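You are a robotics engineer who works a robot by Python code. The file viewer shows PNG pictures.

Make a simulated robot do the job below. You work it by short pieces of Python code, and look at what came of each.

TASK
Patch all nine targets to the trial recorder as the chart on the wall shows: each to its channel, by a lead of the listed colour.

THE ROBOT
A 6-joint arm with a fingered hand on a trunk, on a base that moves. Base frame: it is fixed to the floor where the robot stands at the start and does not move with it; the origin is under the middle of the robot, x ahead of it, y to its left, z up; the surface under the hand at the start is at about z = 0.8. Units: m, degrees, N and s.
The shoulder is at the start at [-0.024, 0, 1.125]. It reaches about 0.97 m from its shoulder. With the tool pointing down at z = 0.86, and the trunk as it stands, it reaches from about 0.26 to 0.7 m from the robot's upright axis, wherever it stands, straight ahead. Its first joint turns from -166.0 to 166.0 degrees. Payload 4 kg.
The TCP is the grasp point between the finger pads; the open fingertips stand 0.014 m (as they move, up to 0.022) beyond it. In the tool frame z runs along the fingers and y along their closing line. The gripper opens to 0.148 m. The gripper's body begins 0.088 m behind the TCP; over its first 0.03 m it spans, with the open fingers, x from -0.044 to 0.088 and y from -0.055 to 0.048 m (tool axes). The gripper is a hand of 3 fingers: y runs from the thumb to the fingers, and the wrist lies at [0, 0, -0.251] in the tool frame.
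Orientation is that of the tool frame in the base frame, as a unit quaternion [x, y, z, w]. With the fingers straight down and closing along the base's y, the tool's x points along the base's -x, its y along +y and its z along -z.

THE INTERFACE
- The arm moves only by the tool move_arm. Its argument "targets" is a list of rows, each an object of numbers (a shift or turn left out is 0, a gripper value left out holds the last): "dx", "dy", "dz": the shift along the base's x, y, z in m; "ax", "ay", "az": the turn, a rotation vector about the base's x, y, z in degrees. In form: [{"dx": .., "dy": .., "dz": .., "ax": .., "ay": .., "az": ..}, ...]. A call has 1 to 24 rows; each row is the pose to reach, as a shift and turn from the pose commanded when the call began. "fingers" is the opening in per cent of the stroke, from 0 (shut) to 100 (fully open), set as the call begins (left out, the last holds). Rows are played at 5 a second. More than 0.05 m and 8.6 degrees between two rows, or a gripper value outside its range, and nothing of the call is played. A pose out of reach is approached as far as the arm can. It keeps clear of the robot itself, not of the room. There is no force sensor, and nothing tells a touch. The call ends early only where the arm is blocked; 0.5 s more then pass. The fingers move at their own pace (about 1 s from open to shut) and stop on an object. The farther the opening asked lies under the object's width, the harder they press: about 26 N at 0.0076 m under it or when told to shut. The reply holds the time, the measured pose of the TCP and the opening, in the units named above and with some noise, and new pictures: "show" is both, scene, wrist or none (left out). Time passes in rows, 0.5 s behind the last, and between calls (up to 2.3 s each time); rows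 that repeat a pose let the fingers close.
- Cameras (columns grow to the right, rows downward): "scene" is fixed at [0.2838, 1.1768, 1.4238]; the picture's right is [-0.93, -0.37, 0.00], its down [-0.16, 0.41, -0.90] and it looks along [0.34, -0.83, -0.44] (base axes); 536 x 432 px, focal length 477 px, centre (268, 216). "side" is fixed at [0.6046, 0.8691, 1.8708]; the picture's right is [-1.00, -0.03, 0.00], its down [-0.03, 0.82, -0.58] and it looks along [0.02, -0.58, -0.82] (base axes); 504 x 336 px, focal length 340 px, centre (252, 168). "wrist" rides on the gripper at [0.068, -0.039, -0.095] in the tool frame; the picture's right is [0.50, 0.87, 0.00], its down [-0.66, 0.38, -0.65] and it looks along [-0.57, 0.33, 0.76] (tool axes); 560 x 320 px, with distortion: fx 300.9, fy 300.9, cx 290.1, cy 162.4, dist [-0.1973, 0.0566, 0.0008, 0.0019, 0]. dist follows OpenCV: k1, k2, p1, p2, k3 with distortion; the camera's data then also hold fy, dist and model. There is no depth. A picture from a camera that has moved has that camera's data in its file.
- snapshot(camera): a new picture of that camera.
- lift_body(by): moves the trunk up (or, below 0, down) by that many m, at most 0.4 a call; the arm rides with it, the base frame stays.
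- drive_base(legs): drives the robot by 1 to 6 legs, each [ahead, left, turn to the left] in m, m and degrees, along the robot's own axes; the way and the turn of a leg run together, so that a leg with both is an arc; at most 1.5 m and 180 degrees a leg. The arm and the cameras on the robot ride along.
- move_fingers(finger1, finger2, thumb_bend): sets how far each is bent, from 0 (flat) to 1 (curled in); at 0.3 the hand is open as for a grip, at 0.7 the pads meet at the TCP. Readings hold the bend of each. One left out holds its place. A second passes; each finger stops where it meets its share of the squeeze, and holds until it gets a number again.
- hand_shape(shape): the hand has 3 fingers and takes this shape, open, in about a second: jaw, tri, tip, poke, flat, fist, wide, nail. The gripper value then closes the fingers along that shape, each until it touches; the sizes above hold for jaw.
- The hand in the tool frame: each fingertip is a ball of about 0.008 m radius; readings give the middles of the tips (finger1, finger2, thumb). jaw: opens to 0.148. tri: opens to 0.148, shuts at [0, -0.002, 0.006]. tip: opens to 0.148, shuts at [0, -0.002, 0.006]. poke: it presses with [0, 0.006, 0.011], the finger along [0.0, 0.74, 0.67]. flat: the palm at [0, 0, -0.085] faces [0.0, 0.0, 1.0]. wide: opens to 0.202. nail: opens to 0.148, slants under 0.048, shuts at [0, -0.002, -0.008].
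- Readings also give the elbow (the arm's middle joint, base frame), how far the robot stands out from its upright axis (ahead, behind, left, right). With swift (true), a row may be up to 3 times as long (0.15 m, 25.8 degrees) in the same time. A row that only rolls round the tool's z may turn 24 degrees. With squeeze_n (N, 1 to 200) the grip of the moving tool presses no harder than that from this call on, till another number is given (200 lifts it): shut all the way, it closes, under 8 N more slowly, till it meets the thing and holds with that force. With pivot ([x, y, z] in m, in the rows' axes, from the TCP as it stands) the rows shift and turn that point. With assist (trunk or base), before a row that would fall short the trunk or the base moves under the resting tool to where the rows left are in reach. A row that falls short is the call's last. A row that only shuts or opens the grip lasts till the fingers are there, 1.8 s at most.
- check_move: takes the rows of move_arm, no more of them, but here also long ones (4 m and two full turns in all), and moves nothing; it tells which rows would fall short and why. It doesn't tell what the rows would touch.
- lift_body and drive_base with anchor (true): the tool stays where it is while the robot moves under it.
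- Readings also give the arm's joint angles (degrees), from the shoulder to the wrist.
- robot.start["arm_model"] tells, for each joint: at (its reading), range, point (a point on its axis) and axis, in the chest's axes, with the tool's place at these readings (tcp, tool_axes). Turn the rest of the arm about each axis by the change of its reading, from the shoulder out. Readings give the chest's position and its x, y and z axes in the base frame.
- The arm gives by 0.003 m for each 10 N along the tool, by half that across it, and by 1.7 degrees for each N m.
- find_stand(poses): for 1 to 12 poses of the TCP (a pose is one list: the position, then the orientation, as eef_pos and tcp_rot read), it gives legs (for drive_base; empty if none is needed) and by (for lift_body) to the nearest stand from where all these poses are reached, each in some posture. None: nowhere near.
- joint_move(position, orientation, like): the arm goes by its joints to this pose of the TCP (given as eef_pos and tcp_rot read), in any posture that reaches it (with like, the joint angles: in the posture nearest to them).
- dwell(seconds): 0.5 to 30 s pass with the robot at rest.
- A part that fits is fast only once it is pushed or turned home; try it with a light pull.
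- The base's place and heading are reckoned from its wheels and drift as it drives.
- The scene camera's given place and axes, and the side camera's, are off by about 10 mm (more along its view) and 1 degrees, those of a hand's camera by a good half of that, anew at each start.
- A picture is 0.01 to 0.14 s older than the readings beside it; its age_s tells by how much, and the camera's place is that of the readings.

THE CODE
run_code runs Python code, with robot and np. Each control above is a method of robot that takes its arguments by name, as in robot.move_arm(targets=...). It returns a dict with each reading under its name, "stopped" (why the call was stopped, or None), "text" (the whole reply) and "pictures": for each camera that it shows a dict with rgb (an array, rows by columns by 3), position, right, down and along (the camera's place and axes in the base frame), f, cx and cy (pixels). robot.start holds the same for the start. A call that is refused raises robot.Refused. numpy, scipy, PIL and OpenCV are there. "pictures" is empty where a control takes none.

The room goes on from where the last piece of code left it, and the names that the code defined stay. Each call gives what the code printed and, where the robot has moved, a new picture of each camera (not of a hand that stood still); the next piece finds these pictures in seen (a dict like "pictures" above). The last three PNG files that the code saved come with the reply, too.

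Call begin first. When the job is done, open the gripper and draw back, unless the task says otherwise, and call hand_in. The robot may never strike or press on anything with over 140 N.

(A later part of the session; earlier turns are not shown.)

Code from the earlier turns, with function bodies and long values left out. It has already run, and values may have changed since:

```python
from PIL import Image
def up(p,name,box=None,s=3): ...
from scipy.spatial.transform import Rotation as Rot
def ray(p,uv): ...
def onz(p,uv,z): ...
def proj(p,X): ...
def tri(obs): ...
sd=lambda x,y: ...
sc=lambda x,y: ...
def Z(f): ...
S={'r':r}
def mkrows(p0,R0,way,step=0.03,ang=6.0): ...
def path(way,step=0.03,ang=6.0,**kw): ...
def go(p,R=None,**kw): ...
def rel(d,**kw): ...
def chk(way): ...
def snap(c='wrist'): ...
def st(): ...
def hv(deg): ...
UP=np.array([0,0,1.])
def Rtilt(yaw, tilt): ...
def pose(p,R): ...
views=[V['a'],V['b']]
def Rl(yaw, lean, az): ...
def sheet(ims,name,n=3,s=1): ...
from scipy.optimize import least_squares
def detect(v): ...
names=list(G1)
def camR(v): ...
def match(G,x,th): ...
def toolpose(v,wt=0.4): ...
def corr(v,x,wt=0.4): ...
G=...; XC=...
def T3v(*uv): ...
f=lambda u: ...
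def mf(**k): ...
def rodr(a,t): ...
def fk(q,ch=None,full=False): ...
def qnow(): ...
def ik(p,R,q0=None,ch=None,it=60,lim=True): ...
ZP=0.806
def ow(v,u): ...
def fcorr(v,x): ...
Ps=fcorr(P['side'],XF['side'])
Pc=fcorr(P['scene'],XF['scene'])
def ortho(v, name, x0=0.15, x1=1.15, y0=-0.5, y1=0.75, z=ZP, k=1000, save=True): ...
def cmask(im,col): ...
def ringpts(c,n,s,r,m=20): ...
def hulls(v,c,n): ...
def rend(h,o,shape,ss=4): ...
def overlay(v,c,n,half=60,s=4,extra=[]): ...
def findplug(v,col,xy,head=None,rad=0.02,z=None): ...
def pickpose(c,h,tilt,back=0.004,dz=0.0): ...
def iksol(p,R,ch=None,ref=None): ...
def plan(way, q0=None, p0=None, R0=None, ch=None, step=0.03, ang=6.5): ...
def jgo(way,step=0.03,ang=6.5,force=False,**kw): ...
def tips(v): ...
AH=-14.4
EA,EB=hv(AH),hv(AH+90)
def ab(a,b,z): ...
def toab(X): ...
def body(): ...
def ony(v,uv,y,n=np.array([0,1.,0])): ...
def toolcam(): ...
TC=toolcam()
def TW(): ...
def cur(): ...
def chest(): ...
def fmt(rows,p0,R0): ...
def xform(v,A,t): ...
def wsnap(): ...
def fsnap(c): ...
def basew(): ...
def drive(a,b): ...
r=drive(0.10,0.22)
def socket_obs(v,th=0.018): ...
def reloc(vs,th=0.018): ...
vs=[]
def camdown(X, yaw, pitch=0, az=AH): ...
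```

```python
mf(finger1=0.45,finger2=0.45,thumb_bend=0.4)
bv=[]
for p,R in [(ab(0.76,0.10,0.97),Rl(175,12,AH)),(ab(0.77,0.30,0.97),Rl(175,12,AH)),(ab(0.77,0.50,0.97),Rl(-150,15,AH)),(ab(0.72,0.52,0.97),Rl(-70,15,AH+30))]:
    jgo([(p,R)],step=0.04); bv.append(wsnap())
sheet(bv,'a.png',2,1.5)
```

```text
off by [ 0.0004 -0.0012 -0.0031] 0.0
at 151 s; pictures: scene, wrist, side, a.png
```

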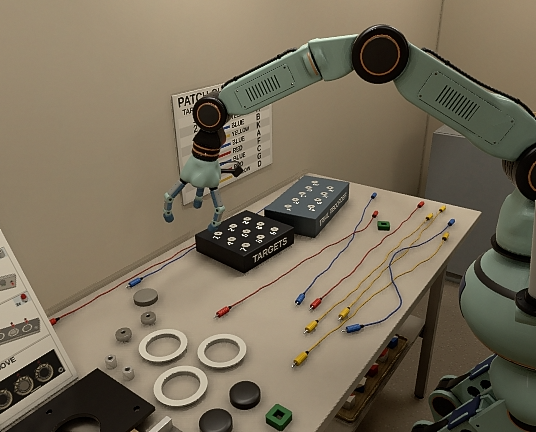

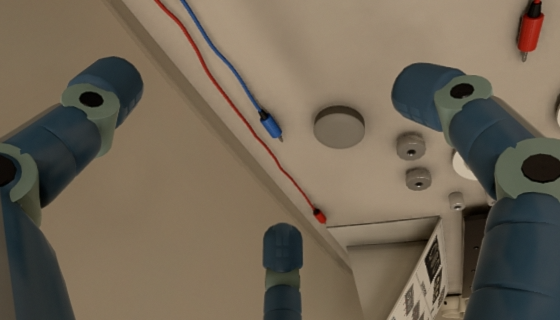

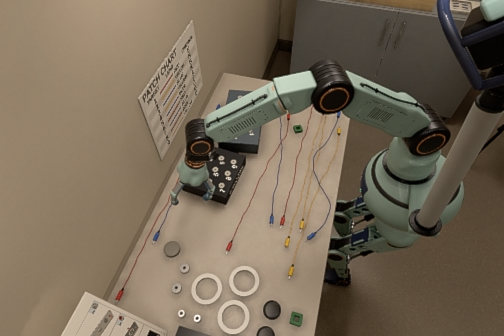

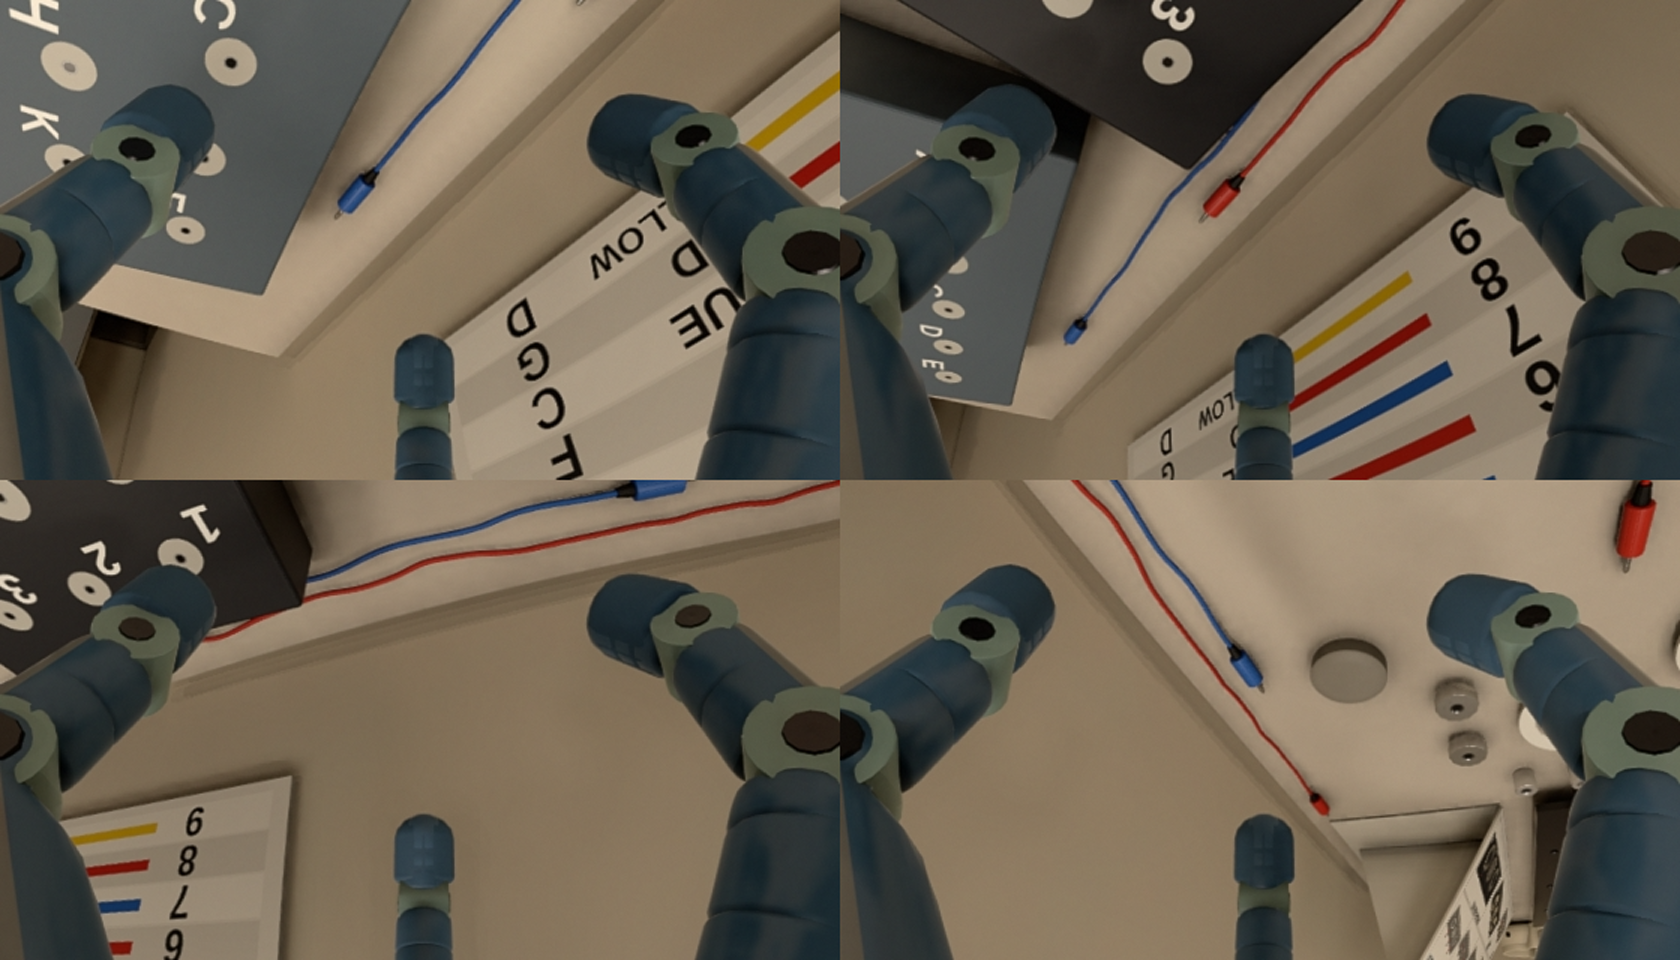

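```python
def U(i,x,y): return (bv[i],np.array([x-840*(i%2),y-480*(i//2)])/1.5-0.17)
def T2(*o):
    X,e=tri(o); return toab(X),e
print('table corner',T2(U(0,277,357),U(1,1050,418)))
print('chart corner far',T2(U(0,445,340),U(1,1128,444)),'near',T2(U(1,1567,108),U(2,292,775)))
print('rec corner',T2(U(0,263,294),U(1,1011,405)))
print('rec rear-left',toab(onz(*U(1,1077,165),0.863)),'tgt rear-right',toab(onz(*U(1,1187,169),0.853)),'tgt rear-left',toab(onz(*U(2,303,604),0.853)))
print('edge',toab(onz(*U(2,600,567),0.8)),toab(onz(*U(0,500,135),0.8)),'shadow',toab(onz(*U(2,600,590),0.8)),toab(onz(*U(0,520,145),0.8)))
for v,col,xy in [(bv[0],'b',(0.793,-0.212)),(bv[1],'r',(0.868,-0.017)),(bv[3],'b',(0.952,0.41))]:
    o=findplug(v,col,xy); print(col,o,toab(o[0]))
print('disc',toab(onz(*U(3,1348,674),0.812)),toab(onz(*U(3,1311,674),0.812)),'sign',toab(onz(*U(3,1333,822),0.8)),toab(onz(*U(3,1500,806),0.8)))
for k in names: print(k,toab(G[k]))
```

```text
table corner (array([ 0.8726, -0.2538,  0.794 ]), [0.002, 0.002])
chart corner far (array([ 0.8765, -0.008 ,  0.9059]), [0.0012, 0.0012]) near (array([0.8883, 0.3893, 0.8987]), [0.0003, 0.0003])
rec corner (array([ 0.7844, -0.071 ,  0.8617]), [0.0008, 0.0008])
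rec rear-left [0.7379 0.2207 0.863 ] tgt rear-right [0.7892 0.2395 0.853 ] tgt rear-left [0.8068 0.4373 0.853 ]
edge [0.8779 0.6018 0.8   ] [0.8761 0.0807 0.8   ] shadow [0.8978 0.6018 0.8   ] [0.8942 0.083  0.8   ]
b (array([ 0.7912, -0.2157,  0.806 ]), np.float64(-103.13883837511077)) [ 0.82   -0.0121  0.806 ]
r (array([ 0.866, -0.018,  0.806]), np.float64(-104.25745894153897)) [0.8433 0.1979 0.806 ]
b (array([0.9533, 0.4111, 0.806 ]), np.float64(72.90797298393736)) [0.8211 0.6353 0.806 ]
disc [0.7509 0.6546 0.812 ] [0.7754 0.6467 0.812 ] sign [0.8536 0.8948 0.8   ] [0.6676 0.8991 0.8   ]
1 [0.7598 0.3963 0.8535]
2 [0.7548 0.3404 0.8536]
3 [0.7498 0.2849 0.8535]
4 [0.7099 0.4005 0.8536]
5 [0.705  0.3448 0.8536]
6 [0.7002 0.2892 0.8535]
7 [0.6601 0.4048 0.8537]
8 [0.6552 0.349  0.8538]
9 [0.6503 0.2936 0.8534]
A [0.6908 0.1678 0.8634]
B [0.6989 0.1166 0.8633]
C [0.7072 0.0651 0.8634]
D [0.7155 0.0138 0.8631]
E [ 0.7237 -0.0374  0.8631]
F [0.6336 0.1325 0.8634]
G [0.6418 0.081  0.8634]
H [0.65   0.0298 0.8633]
K [ 0.6584 -0.0216  0.8631]
at 151 s; pictures: none, as the robot has not moved
```

```python
jgo([(ab(0.62,0.30,1.02),Rtilt(166,-10))],step=0.04)
mf(finger1=0.35,finger2=0.35,thumb_bend=0.35)
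r=drive(0.13,0.33)
vs=[]
for p,R in [([0.72,0.20,1.0],Rtilt(166,-10)),([0.66,-0.02,1.0],Rtilt(150,-10)),([0.70,0.12,1.0],Rtilt(-140,-5))]:
    jgo([(p,R)],step=0.04); vs.append(wsnap())
reloc(vs); st()
RZM={'N':np.eye(3),'M':rodr(UP,np.radians(-120))}
PIN=np.array([0,0.0072,0.006])
def pickpose(c,h,tilt,mode='N',back=0.003,dz=0.004):
    Rv=Rtilt(h,tilt); return c-hv(h)*back+UP*dz-Rv@PIN,Rv@RZM[mode]
c=np.array([0.9533,0.4111,ZP])
for sk in [15,25,35]:
    print(sk,iksol(*pickpose(c,73-sk,48,'M')),iksol(*pickpose(c,73-sk,48,'N')))
def inspose(k,lean_az,th=40,mode='M',hgt=0.016):
    Rv=Rtilt(lean_az,-th); return G[k]+UP*hgt-Rv@PIN,Rv@RZM[mode]
for k in '135BEA':
    print(k,iksol(*inspose(k,166)),iksol(*inspose(k,166,mode='N')))
```

```text
drive [[0.03309032766091929, 0.11294739535608535, 0]] None (array([0.1348, 0.3349]), np.float64(-15.094249813404781))
off by [ 0.0002 -0.003   0.0007] 0.4
off by [0.0011 0.0029 0.0013] 0.4
reloc [11, 9, 11] [0.0003 0.0005 0.0004] 0.13 rms 0.4 (array([0.1347, 0.3344]), np.float64(-14.963998207088956))
pos [0.7003, 0.1242, 1.0013] q [5.9, 23.6, 0.0, 95.0, 6.6, 51.1, -64.9] w 0.1108 [0.35, 0.35, 0.35] [[0.0629, 0.0363, 0.0063], [-0.0637, 0.0369, 0.0062], [-0.0005, -0.074, 0.0063]] base [0.2123, 0.2898, -14.8] t 163.9
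15 (array([-10.7998,  69.2994,  51.8535,  63.588 ,  45.5929, -47.1522]), True) (array([-10.8003,  69.2971,  51.8582,  63.5905,  45.5912,  72.845 ]), True)
25 (array([-12.3716,  64.5793,  62.8613,  74.6937,  35.0857, -51.7618]), True) (array([-12.3723,  64.5773,  62.8655,  74.6979,  35.0841,  68.2339]), True)
35 (array([-14.472 ,  61.4103,  70.5976,  89.6063,  26.082 , -58.9567]), True) (array([-14.4729,  61.4088,  70.6   ,  89.608 ,  26.0811,  61.0419]), True)
1 (array([  -7.7458,   38.9925,  107.2053, -158.9206,   14.5771,   44.1442]), True) (array([  -7.7344,   38.9951,  107.2162, -158.9821,   14.5996,  164.1969]), True)
3 (array([  5.4672,  38.0353, 109.6188, 163.0193,  15.8015,  72.0544]), False) (array([   5.4808,   38.0396,  109.6167,  162.9814,   15.8178, -167.9191]), False)
5 (array([  -1.8668,   34.5294,  119.16  , -177.6514,   21.3572,   58.4419]), False) (array([  -1.8521,   34.5347,  119.1634, -177.687 ,   21.3776,  178.4647]), False)
B (array([ 26.7613,  37.498 , 109.9775, 119.2362,  23.0087,  99.2477]), True) (array([  26.7533,   37.4913,  109.995 ,  119.2741,   22.9982, -140.7848]), True)
E (array([ 39.2426,  48.7214,  85.1564,  78.9462,  28.9286, 132.999 ]), True) (array([  39.2428,   48.7124,   85.1838,   78.9806,   28.9131, -107.0392]), True)
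A (array([ 21.3865,  34.9486, 115.875 , 134.1248,  22.796 ,  88.1036]), True) (array([  21.3764,   34.9421,  115.887 ,  134.1525,   22.7843, -151.9158]), True)
at 164 s; pictures: scene, wrist, side
```

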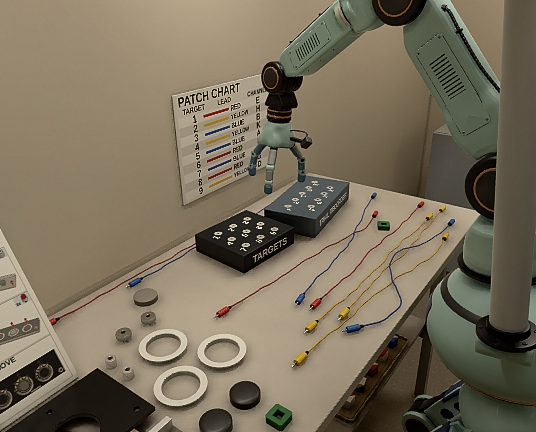

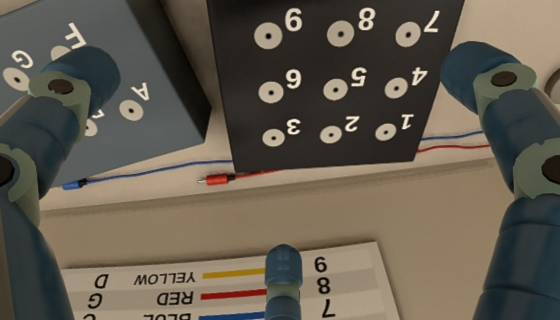

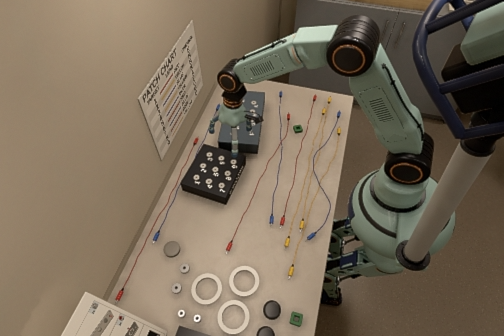

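```python
FT={0.3:[(.082,.006),(.0788,-.0146),(.067,-.046)],0.59:[(.029,.006),(.0446,-.008),(.055,-.04)],0.63:[(.021,.006),(.038,-.0067),(.0506,-.038)],0.665:[(.0145,.006),(.0295,-.005),(.0436,-.036)],0.7:[(.008,.006),(.021,-.009),(.041,-.036)],0.84:[(-.01,-.0095),(.006,-.018),(.034,-.036)],1.0:[(-.028,-.04),(-.008,-.0305),(.025,-.038)]}
def handsph(bend):
    ks=sorted(FT); A=np.array([FT[k] for k in ks]); out=[]
    for b,al in zip(bend,(30,150,-90)):
        J=np.array([[np.interp(b,ks,A[:,i,j]) for j in range(2)] for i in range(3)]+[[.03,-.09]])
        J=np.outer(J[:,0],hv(al))+np.outer(J[:,1],UP)
        out+= [(*(J[0]+(J[1]-J[0])*t),r) for t,r in((0,.0078),(.4,.0095),(.8,.0095))]
        out+= [(*(J[1]+(J[2]-J[1])*t),.0095) for t in(.1,.5)]+[(*(J[2]+(J[3]-J[2])*t),.0115) for t in(0,.3,.6,.9)]
    for z,r in((-.098,.038),(-.12,.036),(-.15,.03),(-.19,.032)):
        out+=[(*(hv(a)*r+UP*z),.011) for a in range(0,360,30)]
    out+=[(0,0,-.251,.065),(.07,-.04,-.10,.022),(.065,-.038,-.125,.015)]
    return np.array(out)
def boxframe(k0,k1): 
    e=G[k1]-G[k0]; e[2]=0; e/=np.linalg.norm(e); return e,np.cross(UP,e)
e1,e2=boxframe('1','3'); f1,f2=boxframe('A','E')
BOX=[(G['5'],e1,e2,0.103,0.093,0.8535),((G['C']+(G['G']+G['H'])/2)/2+f2*0.0,f1,f2,0.15,0.08,0.8635)]
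for X in [ab(.7892,.2395,0),ab(.8068,.4373,0)]: print((X-BOX[0][0])@e1,(X-BOX[0][0])@e2)
for X in [ab(.7844,-.071,0),ab(.7379,.2207,0),onz(corr(views[0],XC),(258,77),0.8635)]: print((X-BOX[1][0])@f1,(X-BOX[1][0])@f2)
X=onz(corr(views[0],XC),(283,136),0.8535);print((X-BOX[0][0])@e1,(X-BOX[0][0])@e2)
placed={}
THINGS={'nut':(np.array([0.4454,-0.0935]),0.024,0.816),'disc':(ab(.751,.655,0)[:2],0.027,0.814)}
def clear(p,R,bend,skip=()):
    H=handsph(bend); X=p+H[:,:3]@R.T; r=H[:,3]; d={}
    d['table']=(X[:,2]-0.8-r).min(); d['wall']=(0.883-X@EA-r).min()
    for nm,(c0,u,v_,hu,hw,top) in zip(('tbox','rbox'),BOX):
        q=np.stack([np.abs((X-c0)@u)-hu,np.abs((X-c0)@v_)-hw,X[:,2]-top],1)
        d[nm]=(np.linalg.norm(np.maximum(q,0),axis=1)+np.minimum(q.max(1),0)-r).min()
    cyl=[(k,G[k][:2],0.007,G[k][2]+0.028) for k in placed if k not in skip]+[(k,G[k][:2],0.004,G[k][2]+0.045) for k in placed if k not in skip]+[(k,*t) for k,t in THINGS.items()]
    for k,c0,rr,top in cyl:
        q=np.stack([np.linalg.norm(X[:,:2]-c0,axis=1)-rr,X[:,2]-top],1)
        d[k]=min(d.get(k,9),(np.linalg.norm(np.maximum(q,0),axis=1)+np.minimum(q.max(1),0)-r).min())
    return {k:round(float(x),4) for k,x in d.items() if x<0.025}
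def bends(mode,b): return [b,b,1.0] if mode=='N' else [1.0,b,b]
for sk in [15,25,35]:
  for t in [45,55]:
    print(sk,t,clear(*pickpose(c,73-sk,t,'M'),bends('M',0.62)),clear(*pickpose(c,73-sk,t,'N'),bends('N',0.62)))
```

```text
0.09737948897631364 0.09323140434168481
-0.10120197364659855 0.09317941833433996
0.1466534415274172 0.08574134353878649
-0.14872950878869814 0.0859708267567455
-0.14929963010256067 -0.07382308386825476
0.09880199040050251 -0.08352344814964546
15 45 {'table': -0.0012, 'wall': 0.0221, 'disc': 0.0066} {'table': -0.0012, 'wall': -0.0134, 'disc': 0.0066}
15 55 {'table': -0.0028, 'wall': 0.0229, 'disc': 0.0066} {'table': -0.0028, 'wall': -0.0079, 'disc': 0.0066}
25 45 {'table': -0.0012, 'disc': 0.0005} {'table': -0.0012, 'wall': -0.0015, 'disc': 0.0005}
25 55 {'table': -0.0028, 'disc': 0.0005} {'table': -0.0028, 'wall': 0.0069, 'disc': 0.0005}
35 45 {'table': -0.0012, 'disc': -0.0041} {'table': -0.0012, 'wall': 0.0116, 'disc': -0.0041}
35 55 {'table': -0.0028, 'disc': -0.0072} {'table': -0.0028, 'wall': 0.0227, 'disc': -0.0072}
at 164 s; pictures: none, as the robot has not moved
```

```python
BOX=[(G['5']+e2*0.005-e1*0.001,e1,e2,0.1,0.089,0.8535),(BOX[1][0]+f2*0.006-f1*0.001,f1,f2,0.148,0.08,0.8635)]
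FN={'N':('finger1','finger2','thumb_bend'),'M':('thumb_bend','finger2','finger1')}
def setpinch(mode,b,third=None):
    a,b_,c_=FN[mode]; k={a:b,b_:b}
    if 'thumb_bend' in k and b<0.68: k['thumb_bend']=b+0.012
    if third is not None: k[c_]=third
    return mf(**k)
def ready(mode,b=0.62):
    setpinch(mode,0.5,1.0); setpinch(mode,b); S['mode']=mode
def sgo(way,minc=0.004,skip=(),**kw):
    rows,ok,q=plan(way,step=kw.get('step',0.03),ang=kw.get('ang',6.5))
    worst={}
    for p,R in rows:
        for k,x in clear(p,R,S['r']['bend'],skip).items(): worst[k]=min(worst.get(k,9),x)
    if worst and min(worst.values())<minc: raise RuntimeError('clearance %s'%worst)
    return jgo(way,**kw)
ready('M'); st()
p,R=pickpose(c,48,45,'M',dz=0.02)
sgo([(ab(0.70,0.45,1.02),R),(p+UP*0.08-EA*0.03,R),(p,R)]); st()
v=wsnap(); o=findplug(v,'b',c,73); print(o,clear(*cur(),S['r']['bend']))
Image.fromarray(overlay(v,o[0],hv(o[1]),half=130,extra=tips(v))).save('b.png')
up(fsnap('scene'),'a.png',(80,200,240,330),6)
```

```text
pos [0.7005, 0.124, 1.0014] q [6.0, 23.6, 0.0, 95.0, 6.6, 51.0, -64.9] w 0.013 [0.73, 0.61, 0.63] [[0.0071, 0.0042, -0.0037], [-0.0206, 0.0115, 0.0054], [0.0003, -0.0211, 0.0061]] base [0.2123, 0.2898, -14.8] t 166.4
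pos [0.9488, 0.4113, 0.8351] q [-13.0, 62.4, 0.0, 62.9, 66.9, 34.6, -43.9] w 0.031 [1.0, 0.62, 0.64] [[-0.0179, -0.011, -0.0446], [-0.0201, 0.0123, 0.007], [0.0002, -0.0137, -0.0023]] base [0.2123, 0.2898, -14.8] t 171.7
no plug found
None {'table': 0.0149, 'disc': 0.0098}
Traceback (most recent call last):
  File "code31", line 22, in <module>
    Image.fromarray(overlay(v,o[0],hv(o[1]),half=130,extra=tips(v))).save('b.png')
                              ~^^^
TypeError: 'NoneType' object is not subscriptable
at 172 s; pictures: scene, wrist, side
```

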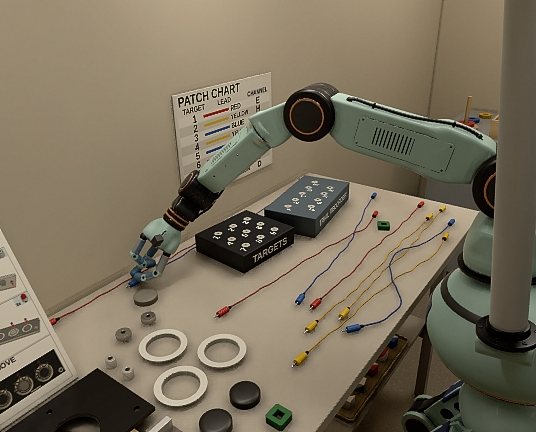

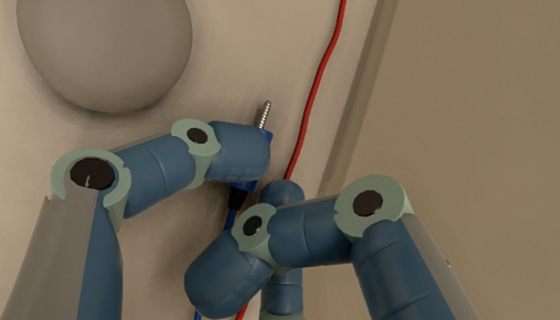

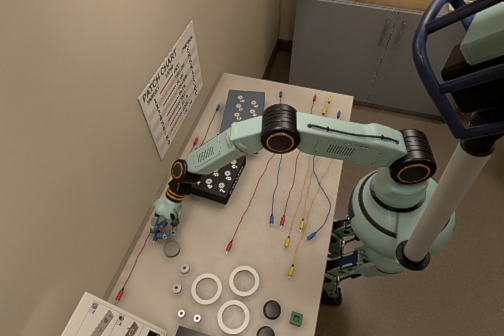

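```python
rel([0,0,0.015])
mf(thumb_bend=0.55,finger2=0.58); st()
mf(thumb_bend=0.55,finger2=0.58); st()
v=wsnap(); o=findplug(v,'b',c,73); print(o)
mf(thumb_bend=0.63,finger2=0.62); st()
S['r']=robot.dwell(seconds=1); st()
if o: Image.fromarray(overlay(v,o[0],hv(o[1]),half=130)).save('b.png')
else: up(v,'b.png',s=2)
```

```text
pos [0.9502, 0.4132, 0.8491] q [-13.1, 60.8, 0.0, 63.5, 65.7, 34.8, -42.3] w 0.033 [1.0, 0.57, 0.56] [[-0.0179, -0.011, -0.0446], [-0.0285, 0.0166, 0.0057], [0.0002, -0.0247, -0.0031]] base [0.2123, 0.2898, -14.8] t 173.5
pos [0.9502, 0.4132, 0.8491] q [-13.1, 60.8, 0.0, 63.5, 65.7, 34.8, -42.3] w 0.0325 [1.0, 0.57, 0.56] [[-0.0179, -0.011, -0.0446], [-0.0285, 0.0166, 0.0057], [-0.0003, -0.0255, -0.004]] base [0.2123, 0.2898, -14.8] t 174.4
no plug found
None
pos [0.9502, 0.4132, 0.8491] q [-13.1, 60.8, 0.0, 63.5, 65.7, 34.8, -42.3] w 0.0301 [1.0, 0.62, 0.64] [[-0.0179, -0.011, -0.0446], [-0.0205, 0.0118, 0.0061], [0.0005, -0.0114, -0.0047]] base [0.2123, 0.2898, -14.8] t 175.3
pos [0.9503, 0.4132, 0.8491] q [-13.1, 60.8, 0.0, 63.5, 65.7, 34.8, -42.3] w 0.0301 [1.0, 0.62, 0.64] [[-0.0179, -0.011, -0.0446], [-0.0198, 0.0108, 0.0058], [0.0005, -0.0114, -0.0047]] base [0.2123, 0.2898, -14.8] t 176.3
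at 176 s; pictures: scene, wrist, side, b.png
```

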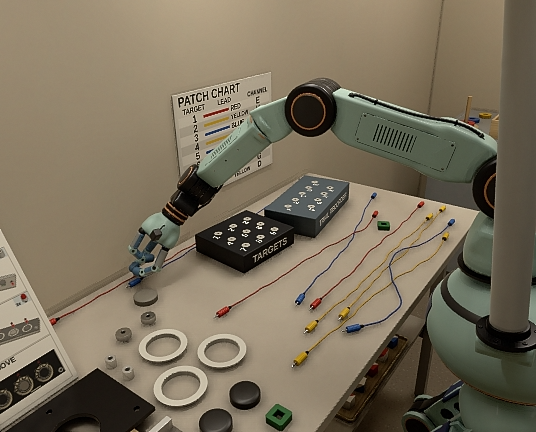

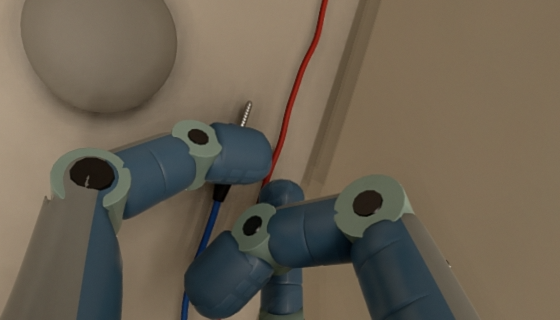

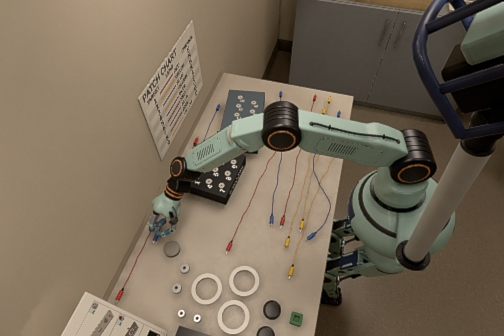

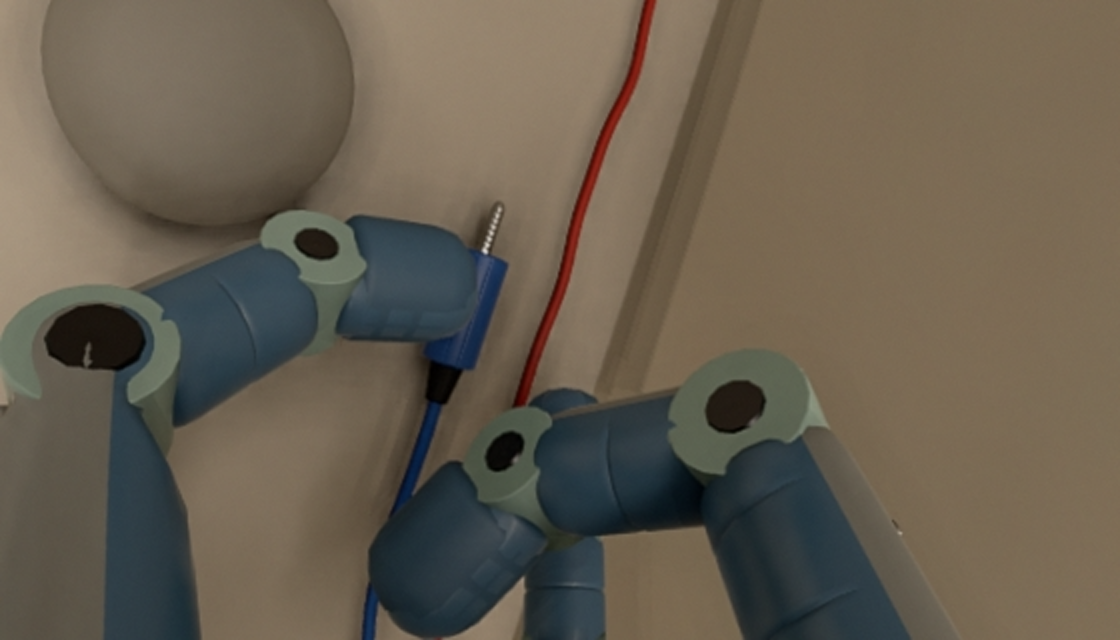

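```python
p,R=cur(); jgo([(p+UP*0.08-EA*0.03,R),(ab(0.70,0.5,1.0),R)])
def ft(): print(S['r']['bend'],S['r']['fingertips'])
S['r']=robot.hand_shape(shape='jaw'); ft()
mf(finger1=1.0); ft(); S['r']=robot.dwell(seconds=1.5); ft()
mf(finger2=0.62); ft()
mf(thumb_bend=0.5); ft(); mf(thumb_bend=0.63); ft(); S['r']=robot.dwell(seconds=1); ft()
mf(thumb_bend=0.4,finger2=0.4); ft()
mf(finger1=0.9); ft(); mf(finger1=0.8); ft(); mf(finger1=0.6); ft()
```

```text
[0.31, 0.3, 0.32] [[0.07, 0.0402, 0.0075], [-0.0708, 0.0409, 0.0059], [-0.0001, -0.0816, 0.0064]]
[0.43, 0.3, 0.3] [[0.0473, 0.0279, 0.0145], [-0.0708, 0.0409, 0.0059], [0.0004, -0.0832, 0.0052]]
[0.67, 0.3, 0.3] [[0.0089, 0.0055, 0.0092], [-0.0708, 0.0409, 0.0059], [0.0004, -0.0832, 0.0052]]
[0.81, 0.45, 0.31] [[-0.0118, -0.0066, -0.0059], [-0.0445, 0.0259, 0.0134], [0.0001, -0.0841, 0.0059]]
[0.87, 0.58, 0.5] [[-0.017, -0.0099, -0.0191], [-0.025, 0.0142, 0.0096], [-0.0005, -0.0617, 0.0107]]
[0.93, 0.62, 0.64] [[-0.0188, -0.0101, -0.0315], [-0.0202, 0.0118, 0.0061], [0.0003, -0.0193, 0.0041]]
[0.98, 0.62, 0.64] [[-0.0188, -0.0104, -0.0407], [-0.0202, 0.0118, 0.0061], [0.0003, -0.015, 0.001]]
[1.0, 0.47, 0.37] [[-0.0183, -0.0107, -0.0448], [-0.0447, 0.0259, 0.0077], [0.0001, -0.0421, 0.0032]]
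[0.92, 0.4, 0.37] [[-0.0162, -0.0084, -0.0313], [-0.055, 0.0327, 0.0061], [0.0005, -0.0519, -0.0003]]
[0.83, 0.4, 0.4] [[-0.0088, -0.0052, -0.0144], [-0.055, 0.0327, 0.0061], [0.0008, -0.0535, 0.0016]]
[0.67, 0.4, 0.42] [[0.0131, 0.0069, 0.0027], [-0.055, 0.0327, 0.0061], [0.0003, -0.064, 0.0058]]
at 192 s; pictures: scene, wrist, side
```

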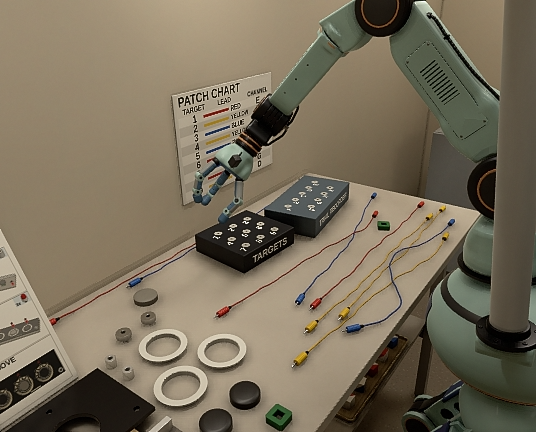

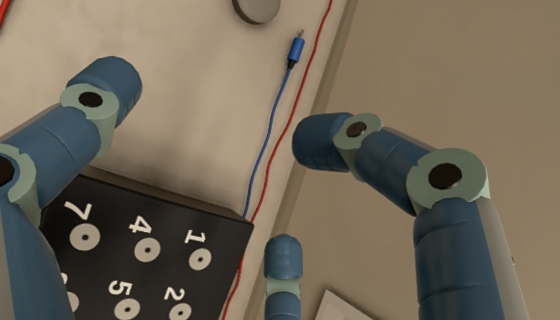

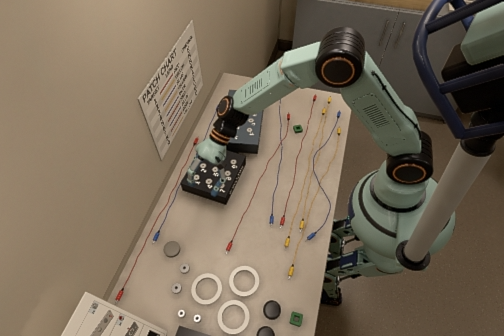

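```python
c=np.array([0.866,-0.018,ZP])
for sk in [15,25,35,45]:
  for t in [30,38,45,52]:
    p,R=pickpose(c,-104.3+sk,t,'N'); q,g=iksol(p,R)
    print(sk,t,clear(p,R,bends('N',0.62)),q.round(0),g)
```

```text
15 30 {'table': 0.0001, 'wall': -0.0042, 'tbox': -0.005} [  1.  72.  36. -34.  60. -90.] True
15 38 {'table': -0.0004, 'wall': -0.0033, 'tbox': -0.0094} [ -2.  72.  40. -45.  59. -81.] True
15 45 {'table': -0.0012, 'wall': -0.0026, 'tbox': -0.0109} [ -4.  73.  41. -53.  60. -73.] True
15 52 {'table': -0.0023, 'wall': -0.0021, 'tbox': -0.0121} [ -5.  75.  41. -61.  63. -67.] True
25 30 {'table': 0.0001, 'wall': 0.0052, 'tbox': 0.0032} [  1.  67.  48. -36.  49. -95.] True
25 38 {'table': -0.0004, 'wall': 0.0068, 'tbox': -0.003} [ -1.  66.  53. -50.  47. -81.] True
25 45 {'table': -0.0012, 'wall': 0.0079, 'tbox': -0.0103} [ -3.  67.  56. -61.  49. -71.] True
25 52 {'table': -0.0023, 'wall': 0.0083, 'tbox': -0.0181} [ -4.  68.  57. -71.  52. -61.] True
35 30 {'table': 0.0001, 'wall': 0.0142, 'tbox': 0.012} [   2.   63.   57.  -38.   40. -101.] True
35 38 {'table': -0.0004, 'wall': 0.0147, 'tbox': 0.0028} [  0.  62.  63. -56.  37. -83.] True
35 45 {'table': -0.0012, 'wall': 0.0149, 'tbox': -0.0044} [ -1.  62.  66. -71.  39. -68.] True
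35 52 {'table': -0.0023, 'wall': 0.0148, 'tbox': -0.0147} [ -3.  63.  68. -84.  42. -55.] True
45 30 {'table': 0.0001, 'wall': 0.0206, 'tbox': 0.0162} [   4.   60.   63.  -38.   31. -110.] True
45 38 {'table': -0.0004, 'wall': 0.0208, 'tbox': 0.0085, 'rbox': 0.025} [  2.  59.  70. -62.  28. -85.] True
45 45 {'table': -0.0012, 'wall': 0.0207, 'tbox': -0.0027, 'rbox': 0.0174} [  0.  59.  74. -83.  30. -63.] True
45 52 {'table': -0.0023, 'wall': 0.0205, 'tbox': -0.0147, 'rbox': 0.0142} [ -1.  60.  77. -99.  35. -47.] True
at 192 s; pictures: none, as the robot has not moved
```

```python
S['r']=robot.move_arm(targets=Z(1),squeeze_n=200)
def settle(t,tol=0.02,n=6):
    for i in range(n):
        if np.abs(np.array(S['r']['bend'])-t).max()<tol: return True
        S['r']=robot.dwell(seconds=0.5)
    print('fingers at',S['r']['bend']); return False
def ready(b=0.62):
    if S['r']['bend'][2]<0.97:
        mf(finger1=0.55,finger2=0.55); settle([0.55,0.55,S['r']['bend'][2]],0.04)
        mf(thumb_bend=1.0); settle([0.55,0.55,1.0],0.03)
    mf(finger1=b,finger2=b,thumb_bend=1.0); settle([b,b,1.0],0.015)
ready(); st()
p,R=pickpose(c,-104.3+31,32,'N',dz=0.016)
sgo([(ab(0.70,0.3,1.05),Rtilt(-90,5)),(p+UP*0.12-EA*0.02,R),(p,R)],step=0.025); st()
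v=wsnap(); o=findplug(v,'r',c,-104); print(o,clear(*cur(),S['r']['bend']))
if o: Image.fromarray(overlay(v,o[0],hv(o[1]),half=130,extra=tips(v))).save('b.png')
up(fsnap('side'),'a.png',(150,80,300,200),6)
```

```text
pos [0.8011, 0.3109, 1.0] q [-1.4, 27.8, 0.0, 102.2, 69.9, 41.4, -56.6] w 0.0367 [0.62, 0.62, 1.0] [[0.0199, 0.0121, 0.0061], [-0.0207, 0.0116, 0.0055], [0.0001, 0.0285, -0.0373]] base [0.2123, 0.2898, -14.8] t 196.6
pos [0.8665, -0.0165, 0.831] q [1.4, 62.7, 0.0, 55.4, -40.2, 43.3, -95.5] w 0.0366 [0.62, 0.62, 0.99] [[0.0199, 0.0121, 0.0061], [-0.0207, 0.0116, 0.0055], [-0.0002, 0.0275, -0.0377]] base [0.2123, 0.2898, -14.8] t 203.8
(array([ 0.8676, -0.0168,  0.806 ]), np.float64(-103.50729023839881)) {'table': 0.0124, 'wall': 0.0106, 'tbox': 0.0108}
at 204 s; pictures: scene, wrist, side, b.png, a.png
```

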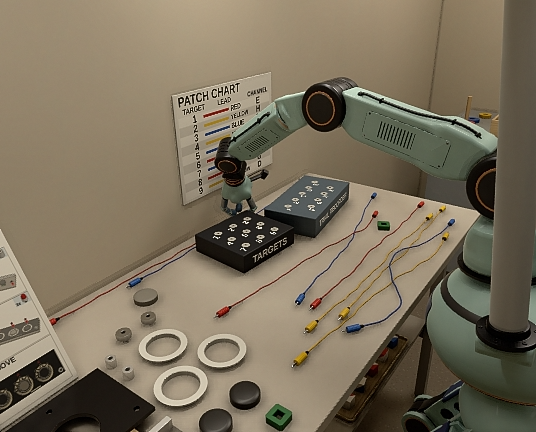

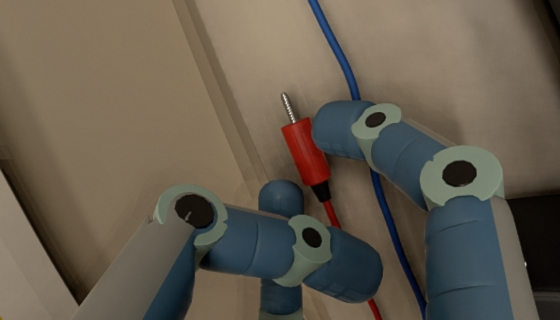

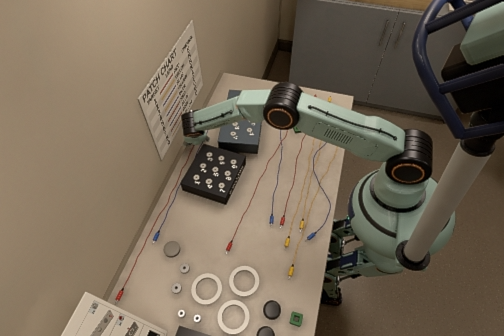

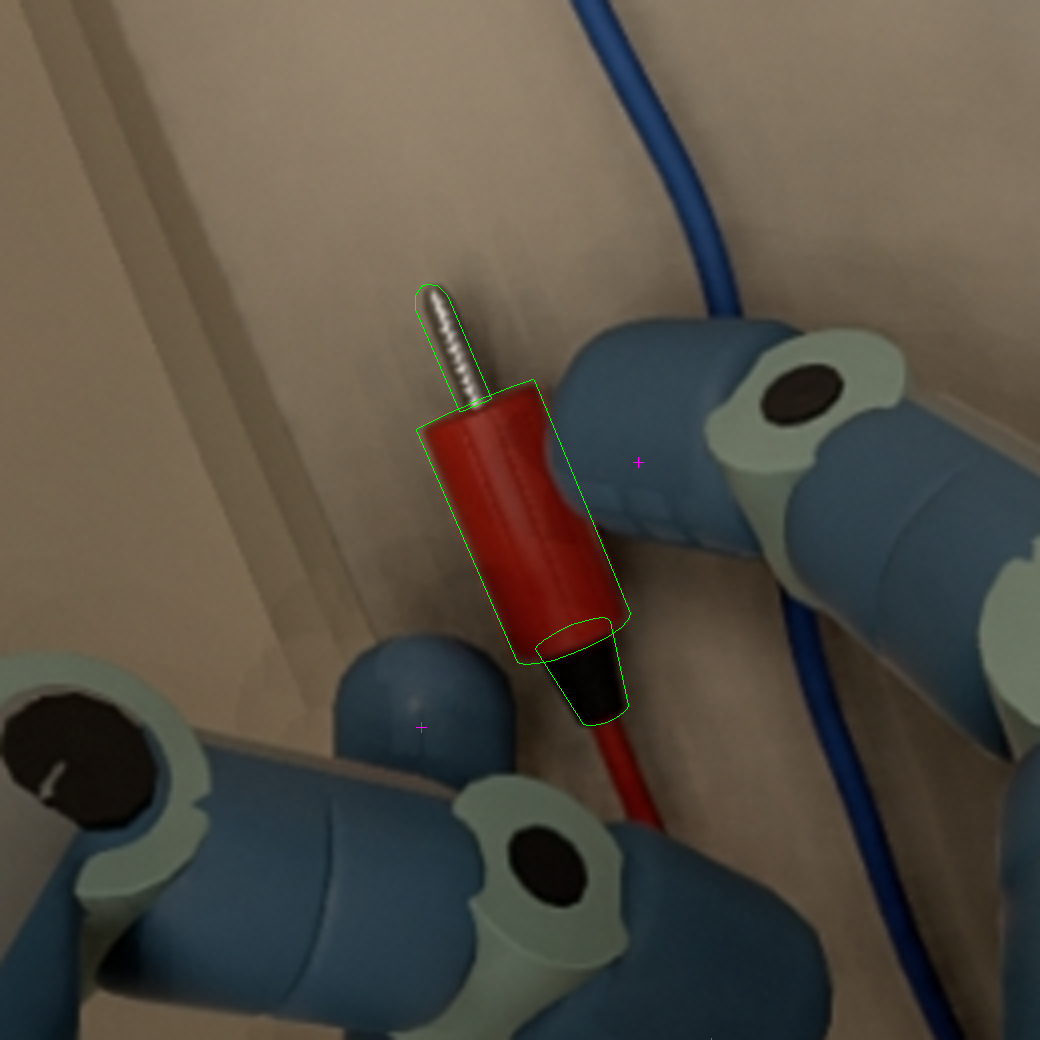

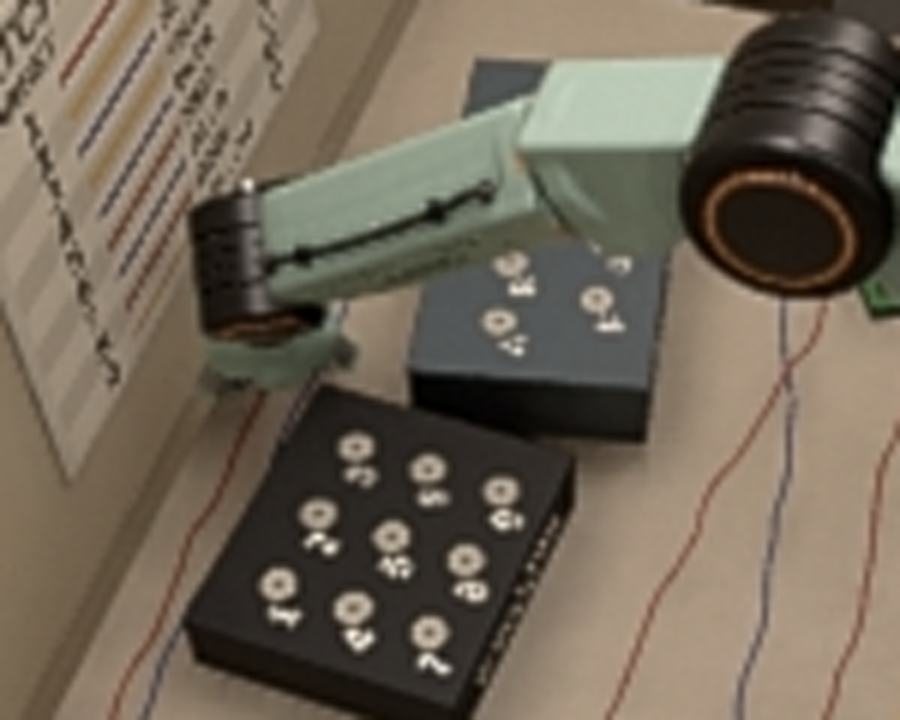

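```python
def nudge(d=(0,0,0),rv=(0,0,0),about=None,step=0.004,ang=3.0,hold=0):
    # relative move from the commanded pose; rv (deg, world) turns about the world point 'about'
    p0,R0=cur(); d=np.array(d,float); rv=np.radians(np.array(rv,float)); ab_=p0 if about is None else about
    end=ab_+Rot.from_rotvec(rv).as_matrix()@(p0-ab_)+d
    n=max(1,int(np.ceil(np.linalg.norm(end-p0)/step-1e-6)),int(np.ceil(np.degrees(np.linalg.norm(rv))/ang-1e-6)))
    n=min(n,24-hold); rows=[]
    for i in list(range(1,n+1))+[n]*hold:
        A=Rot.from_rotvec(rv*i/n).as_matrix(); rows.append((ab_+A@(p0-ab_)+d*i/n,A@R0))
    r=robot.move_arm(targets=fmt(rows,p0,R0)); S['r']=r
    if r['stopped']: print('STOPPED',r['stopped'])
    if 'out of reach' in r['text']: print([l for l in r['text'].split('\n') if 'out of reach' in l])
    return r
def toward(v,p,R,**kw):
    p0,R0=v['tool']; return nudge(p-p0,np.degrees(Rot.from_matrix(R@R0.T).as_rotvec()),**kw)
c=o[0]
p,R=pickpose(c,-104.3+30,32,'N',back=0.0005,dz=0.0035)
toward(v,p,R); st(); v1=wsnap()
mf(finger1=0.72,finger2=0.72); st(); v2=wsnap()
nudge([0,0,0.02]); st(); v3=wsnap()
sheet([x['rgb'][40:260,200:420] for x in (v1,v2,v3)],'a.png',3,2.5)
```

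```text
pos [0.8676, -0.0173, 0.8191] q [1.5, 64.3, 0.0, 54.0, -40.4, 43.4, -94.9] w 0.0363 [0.63, 0.63, 1.0] [[0.0193, 0.0108, 0.006], [-0.0194, 0.0112, 0.0054], [-0.0002, 0.0275, -0.0377]] base [0.2123, 0.2899, -14.8] t 205.1
pos [0.867, -0.0179, 0.8203] q [1.4, 64.0, 0.0, 54.5, -40.8, 43.2, -94.2] w 0.0395 [0.62, 0.63, 0.99] [[0.0195, 0.0077, 0.0075], [-0.0168, 0.0084, 0.0083], [-0.0002, 0.0275, -0.0377]] base [0.2123, 0.2898, -14.8] t 206.6
pos [0.866, -0.0199, 0.8383] q [1.6, 62.1, 0.0, 55.3, -40.0, 44.0, -95.4] w 0.0405 [0.6, 0.62, 0.99] [[0.0206, 0.0114, 0.0105], [-0.0167, 0.0097, 0.0103], [-0.0002, 0.0275, -0.0377]] base [0.2123, 0.2898, -14.8] t 208.0
at 208 s; pictures: scene, wrist, side, a.png
```

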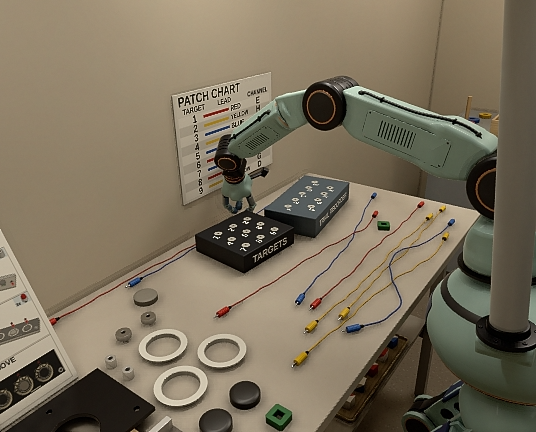

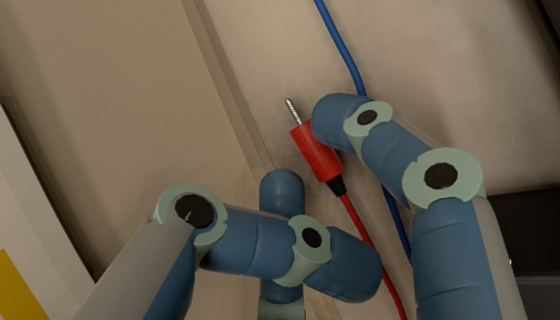

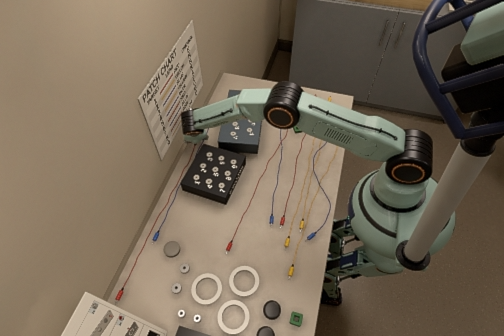

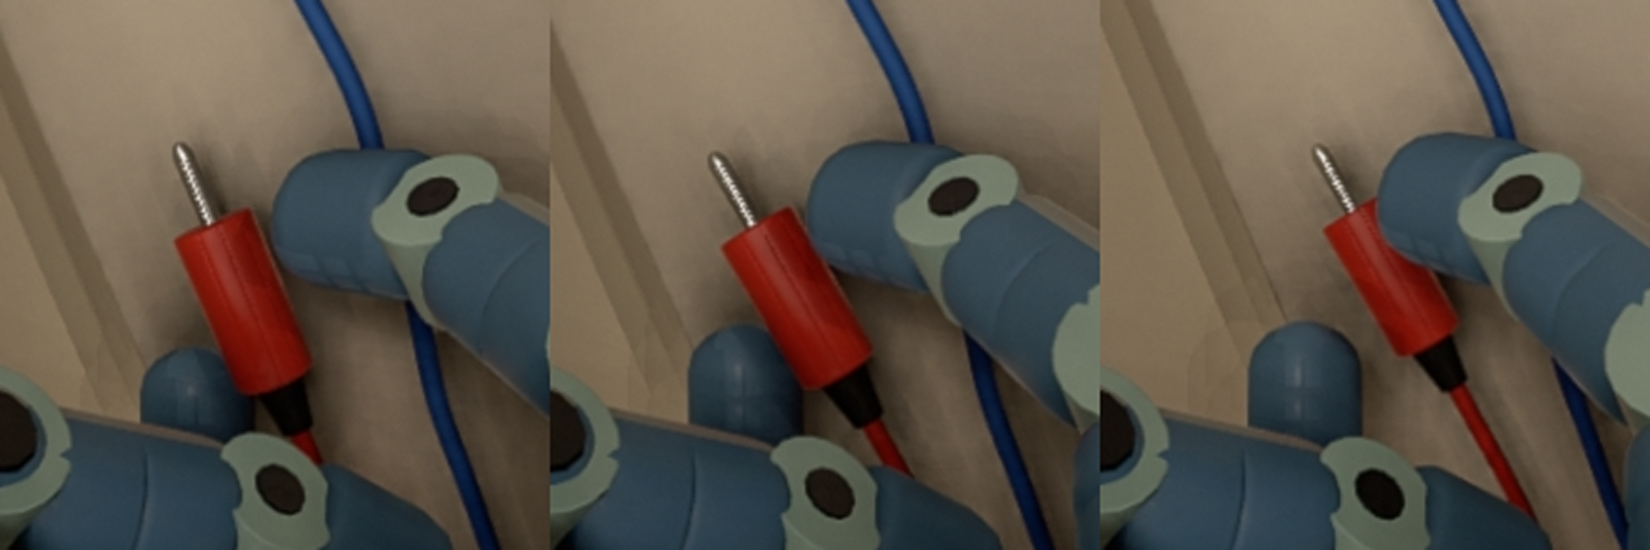

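```python
def tipz(p,R,b):
    r=np.interp(b,[0.59,0.63,0.665,0.7],[0.0285,0.021,0.0143,0.008]); return (p+R@np.array([0,r/2,0.006]))[2]
def pinch(v,c,h,tilt,back=0.003,z0=0.8,b0=0.62,steps=(0.635,0.65,0.662,0.675),gap=0.0005,lift=0.02,pics=None):
    zc=z0+np.interp(tilt,[30,55,62],[0.009,0.0084,0.0095])+gap
    p,R=pickpose(c,h,tilt,'N',back=back,dz=0); p=p+UP*(zc+0.0005-tipz(p,R,b0))
    toward(v,p+UP*0.003,R); v=wsnap(); toward(v,p,R)
    if pics is not None: pics.append(wsnap())
    for b in steps:
        mf(finger1=b,finger2=b)
        dz=zc-tipz(p,R,min(b,0.66))
        if dz<-0.0004: nudge([0,0,dz]); p=p+UP*dz
    if pics is not None: pics.append(wsnap())
    ft(); mf(finger1=0.73,finger2=0.73); ft()
    nudge([0,0,lift]); ft()
    v=wsnap()
    if pics is not None: pics.append(v)
    return v
mf(finger1=0.6,finger2=0.6); mf(finger1=0.62,finger2=0.62); ft()
v=wsnap(); o=findplug(v,'r',c,-100); print(o)
pics=[]; v=pinch(v,o[0],-104.3+28,32,back=0.001,pics=pics)
sheet([x['rgb'][40:260,200:420] for x in pics],'a.png',3,2.5)
```

```text
[0.62, 0.62, 1.0] [[0.0201, 0.012, 0.0065], [-0.0198, 0.0111, 0.0061], [-0.0002, 0.0275, -0.0377]]
(array([ 0.8671, -0.0175,  0.806 ]), np.float64(-93.81768689100203))
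[0.67, 0.66, 1.0] [[0.012, 0.0047, 0.0072], [-0.0133, 0.0057, 0.0077], [-0.0002, 0.0275, -0.0377]]
[0.68, 0.68, 1.0] [[0.0118, 0.0015, 0.0061], [-0.0119, 0.003, 0.0075], [-0.0002, 0.0275, -0.0377]]
[0.68, 0.68, 1.0] [[0.0118, 0.0015, 0.0061], [-0.0119, 0.003, 0.0075], [-0.0002, 0.0275, -0.0377]]
at 219 s; pictures: scene, wrist, side, a.png
```

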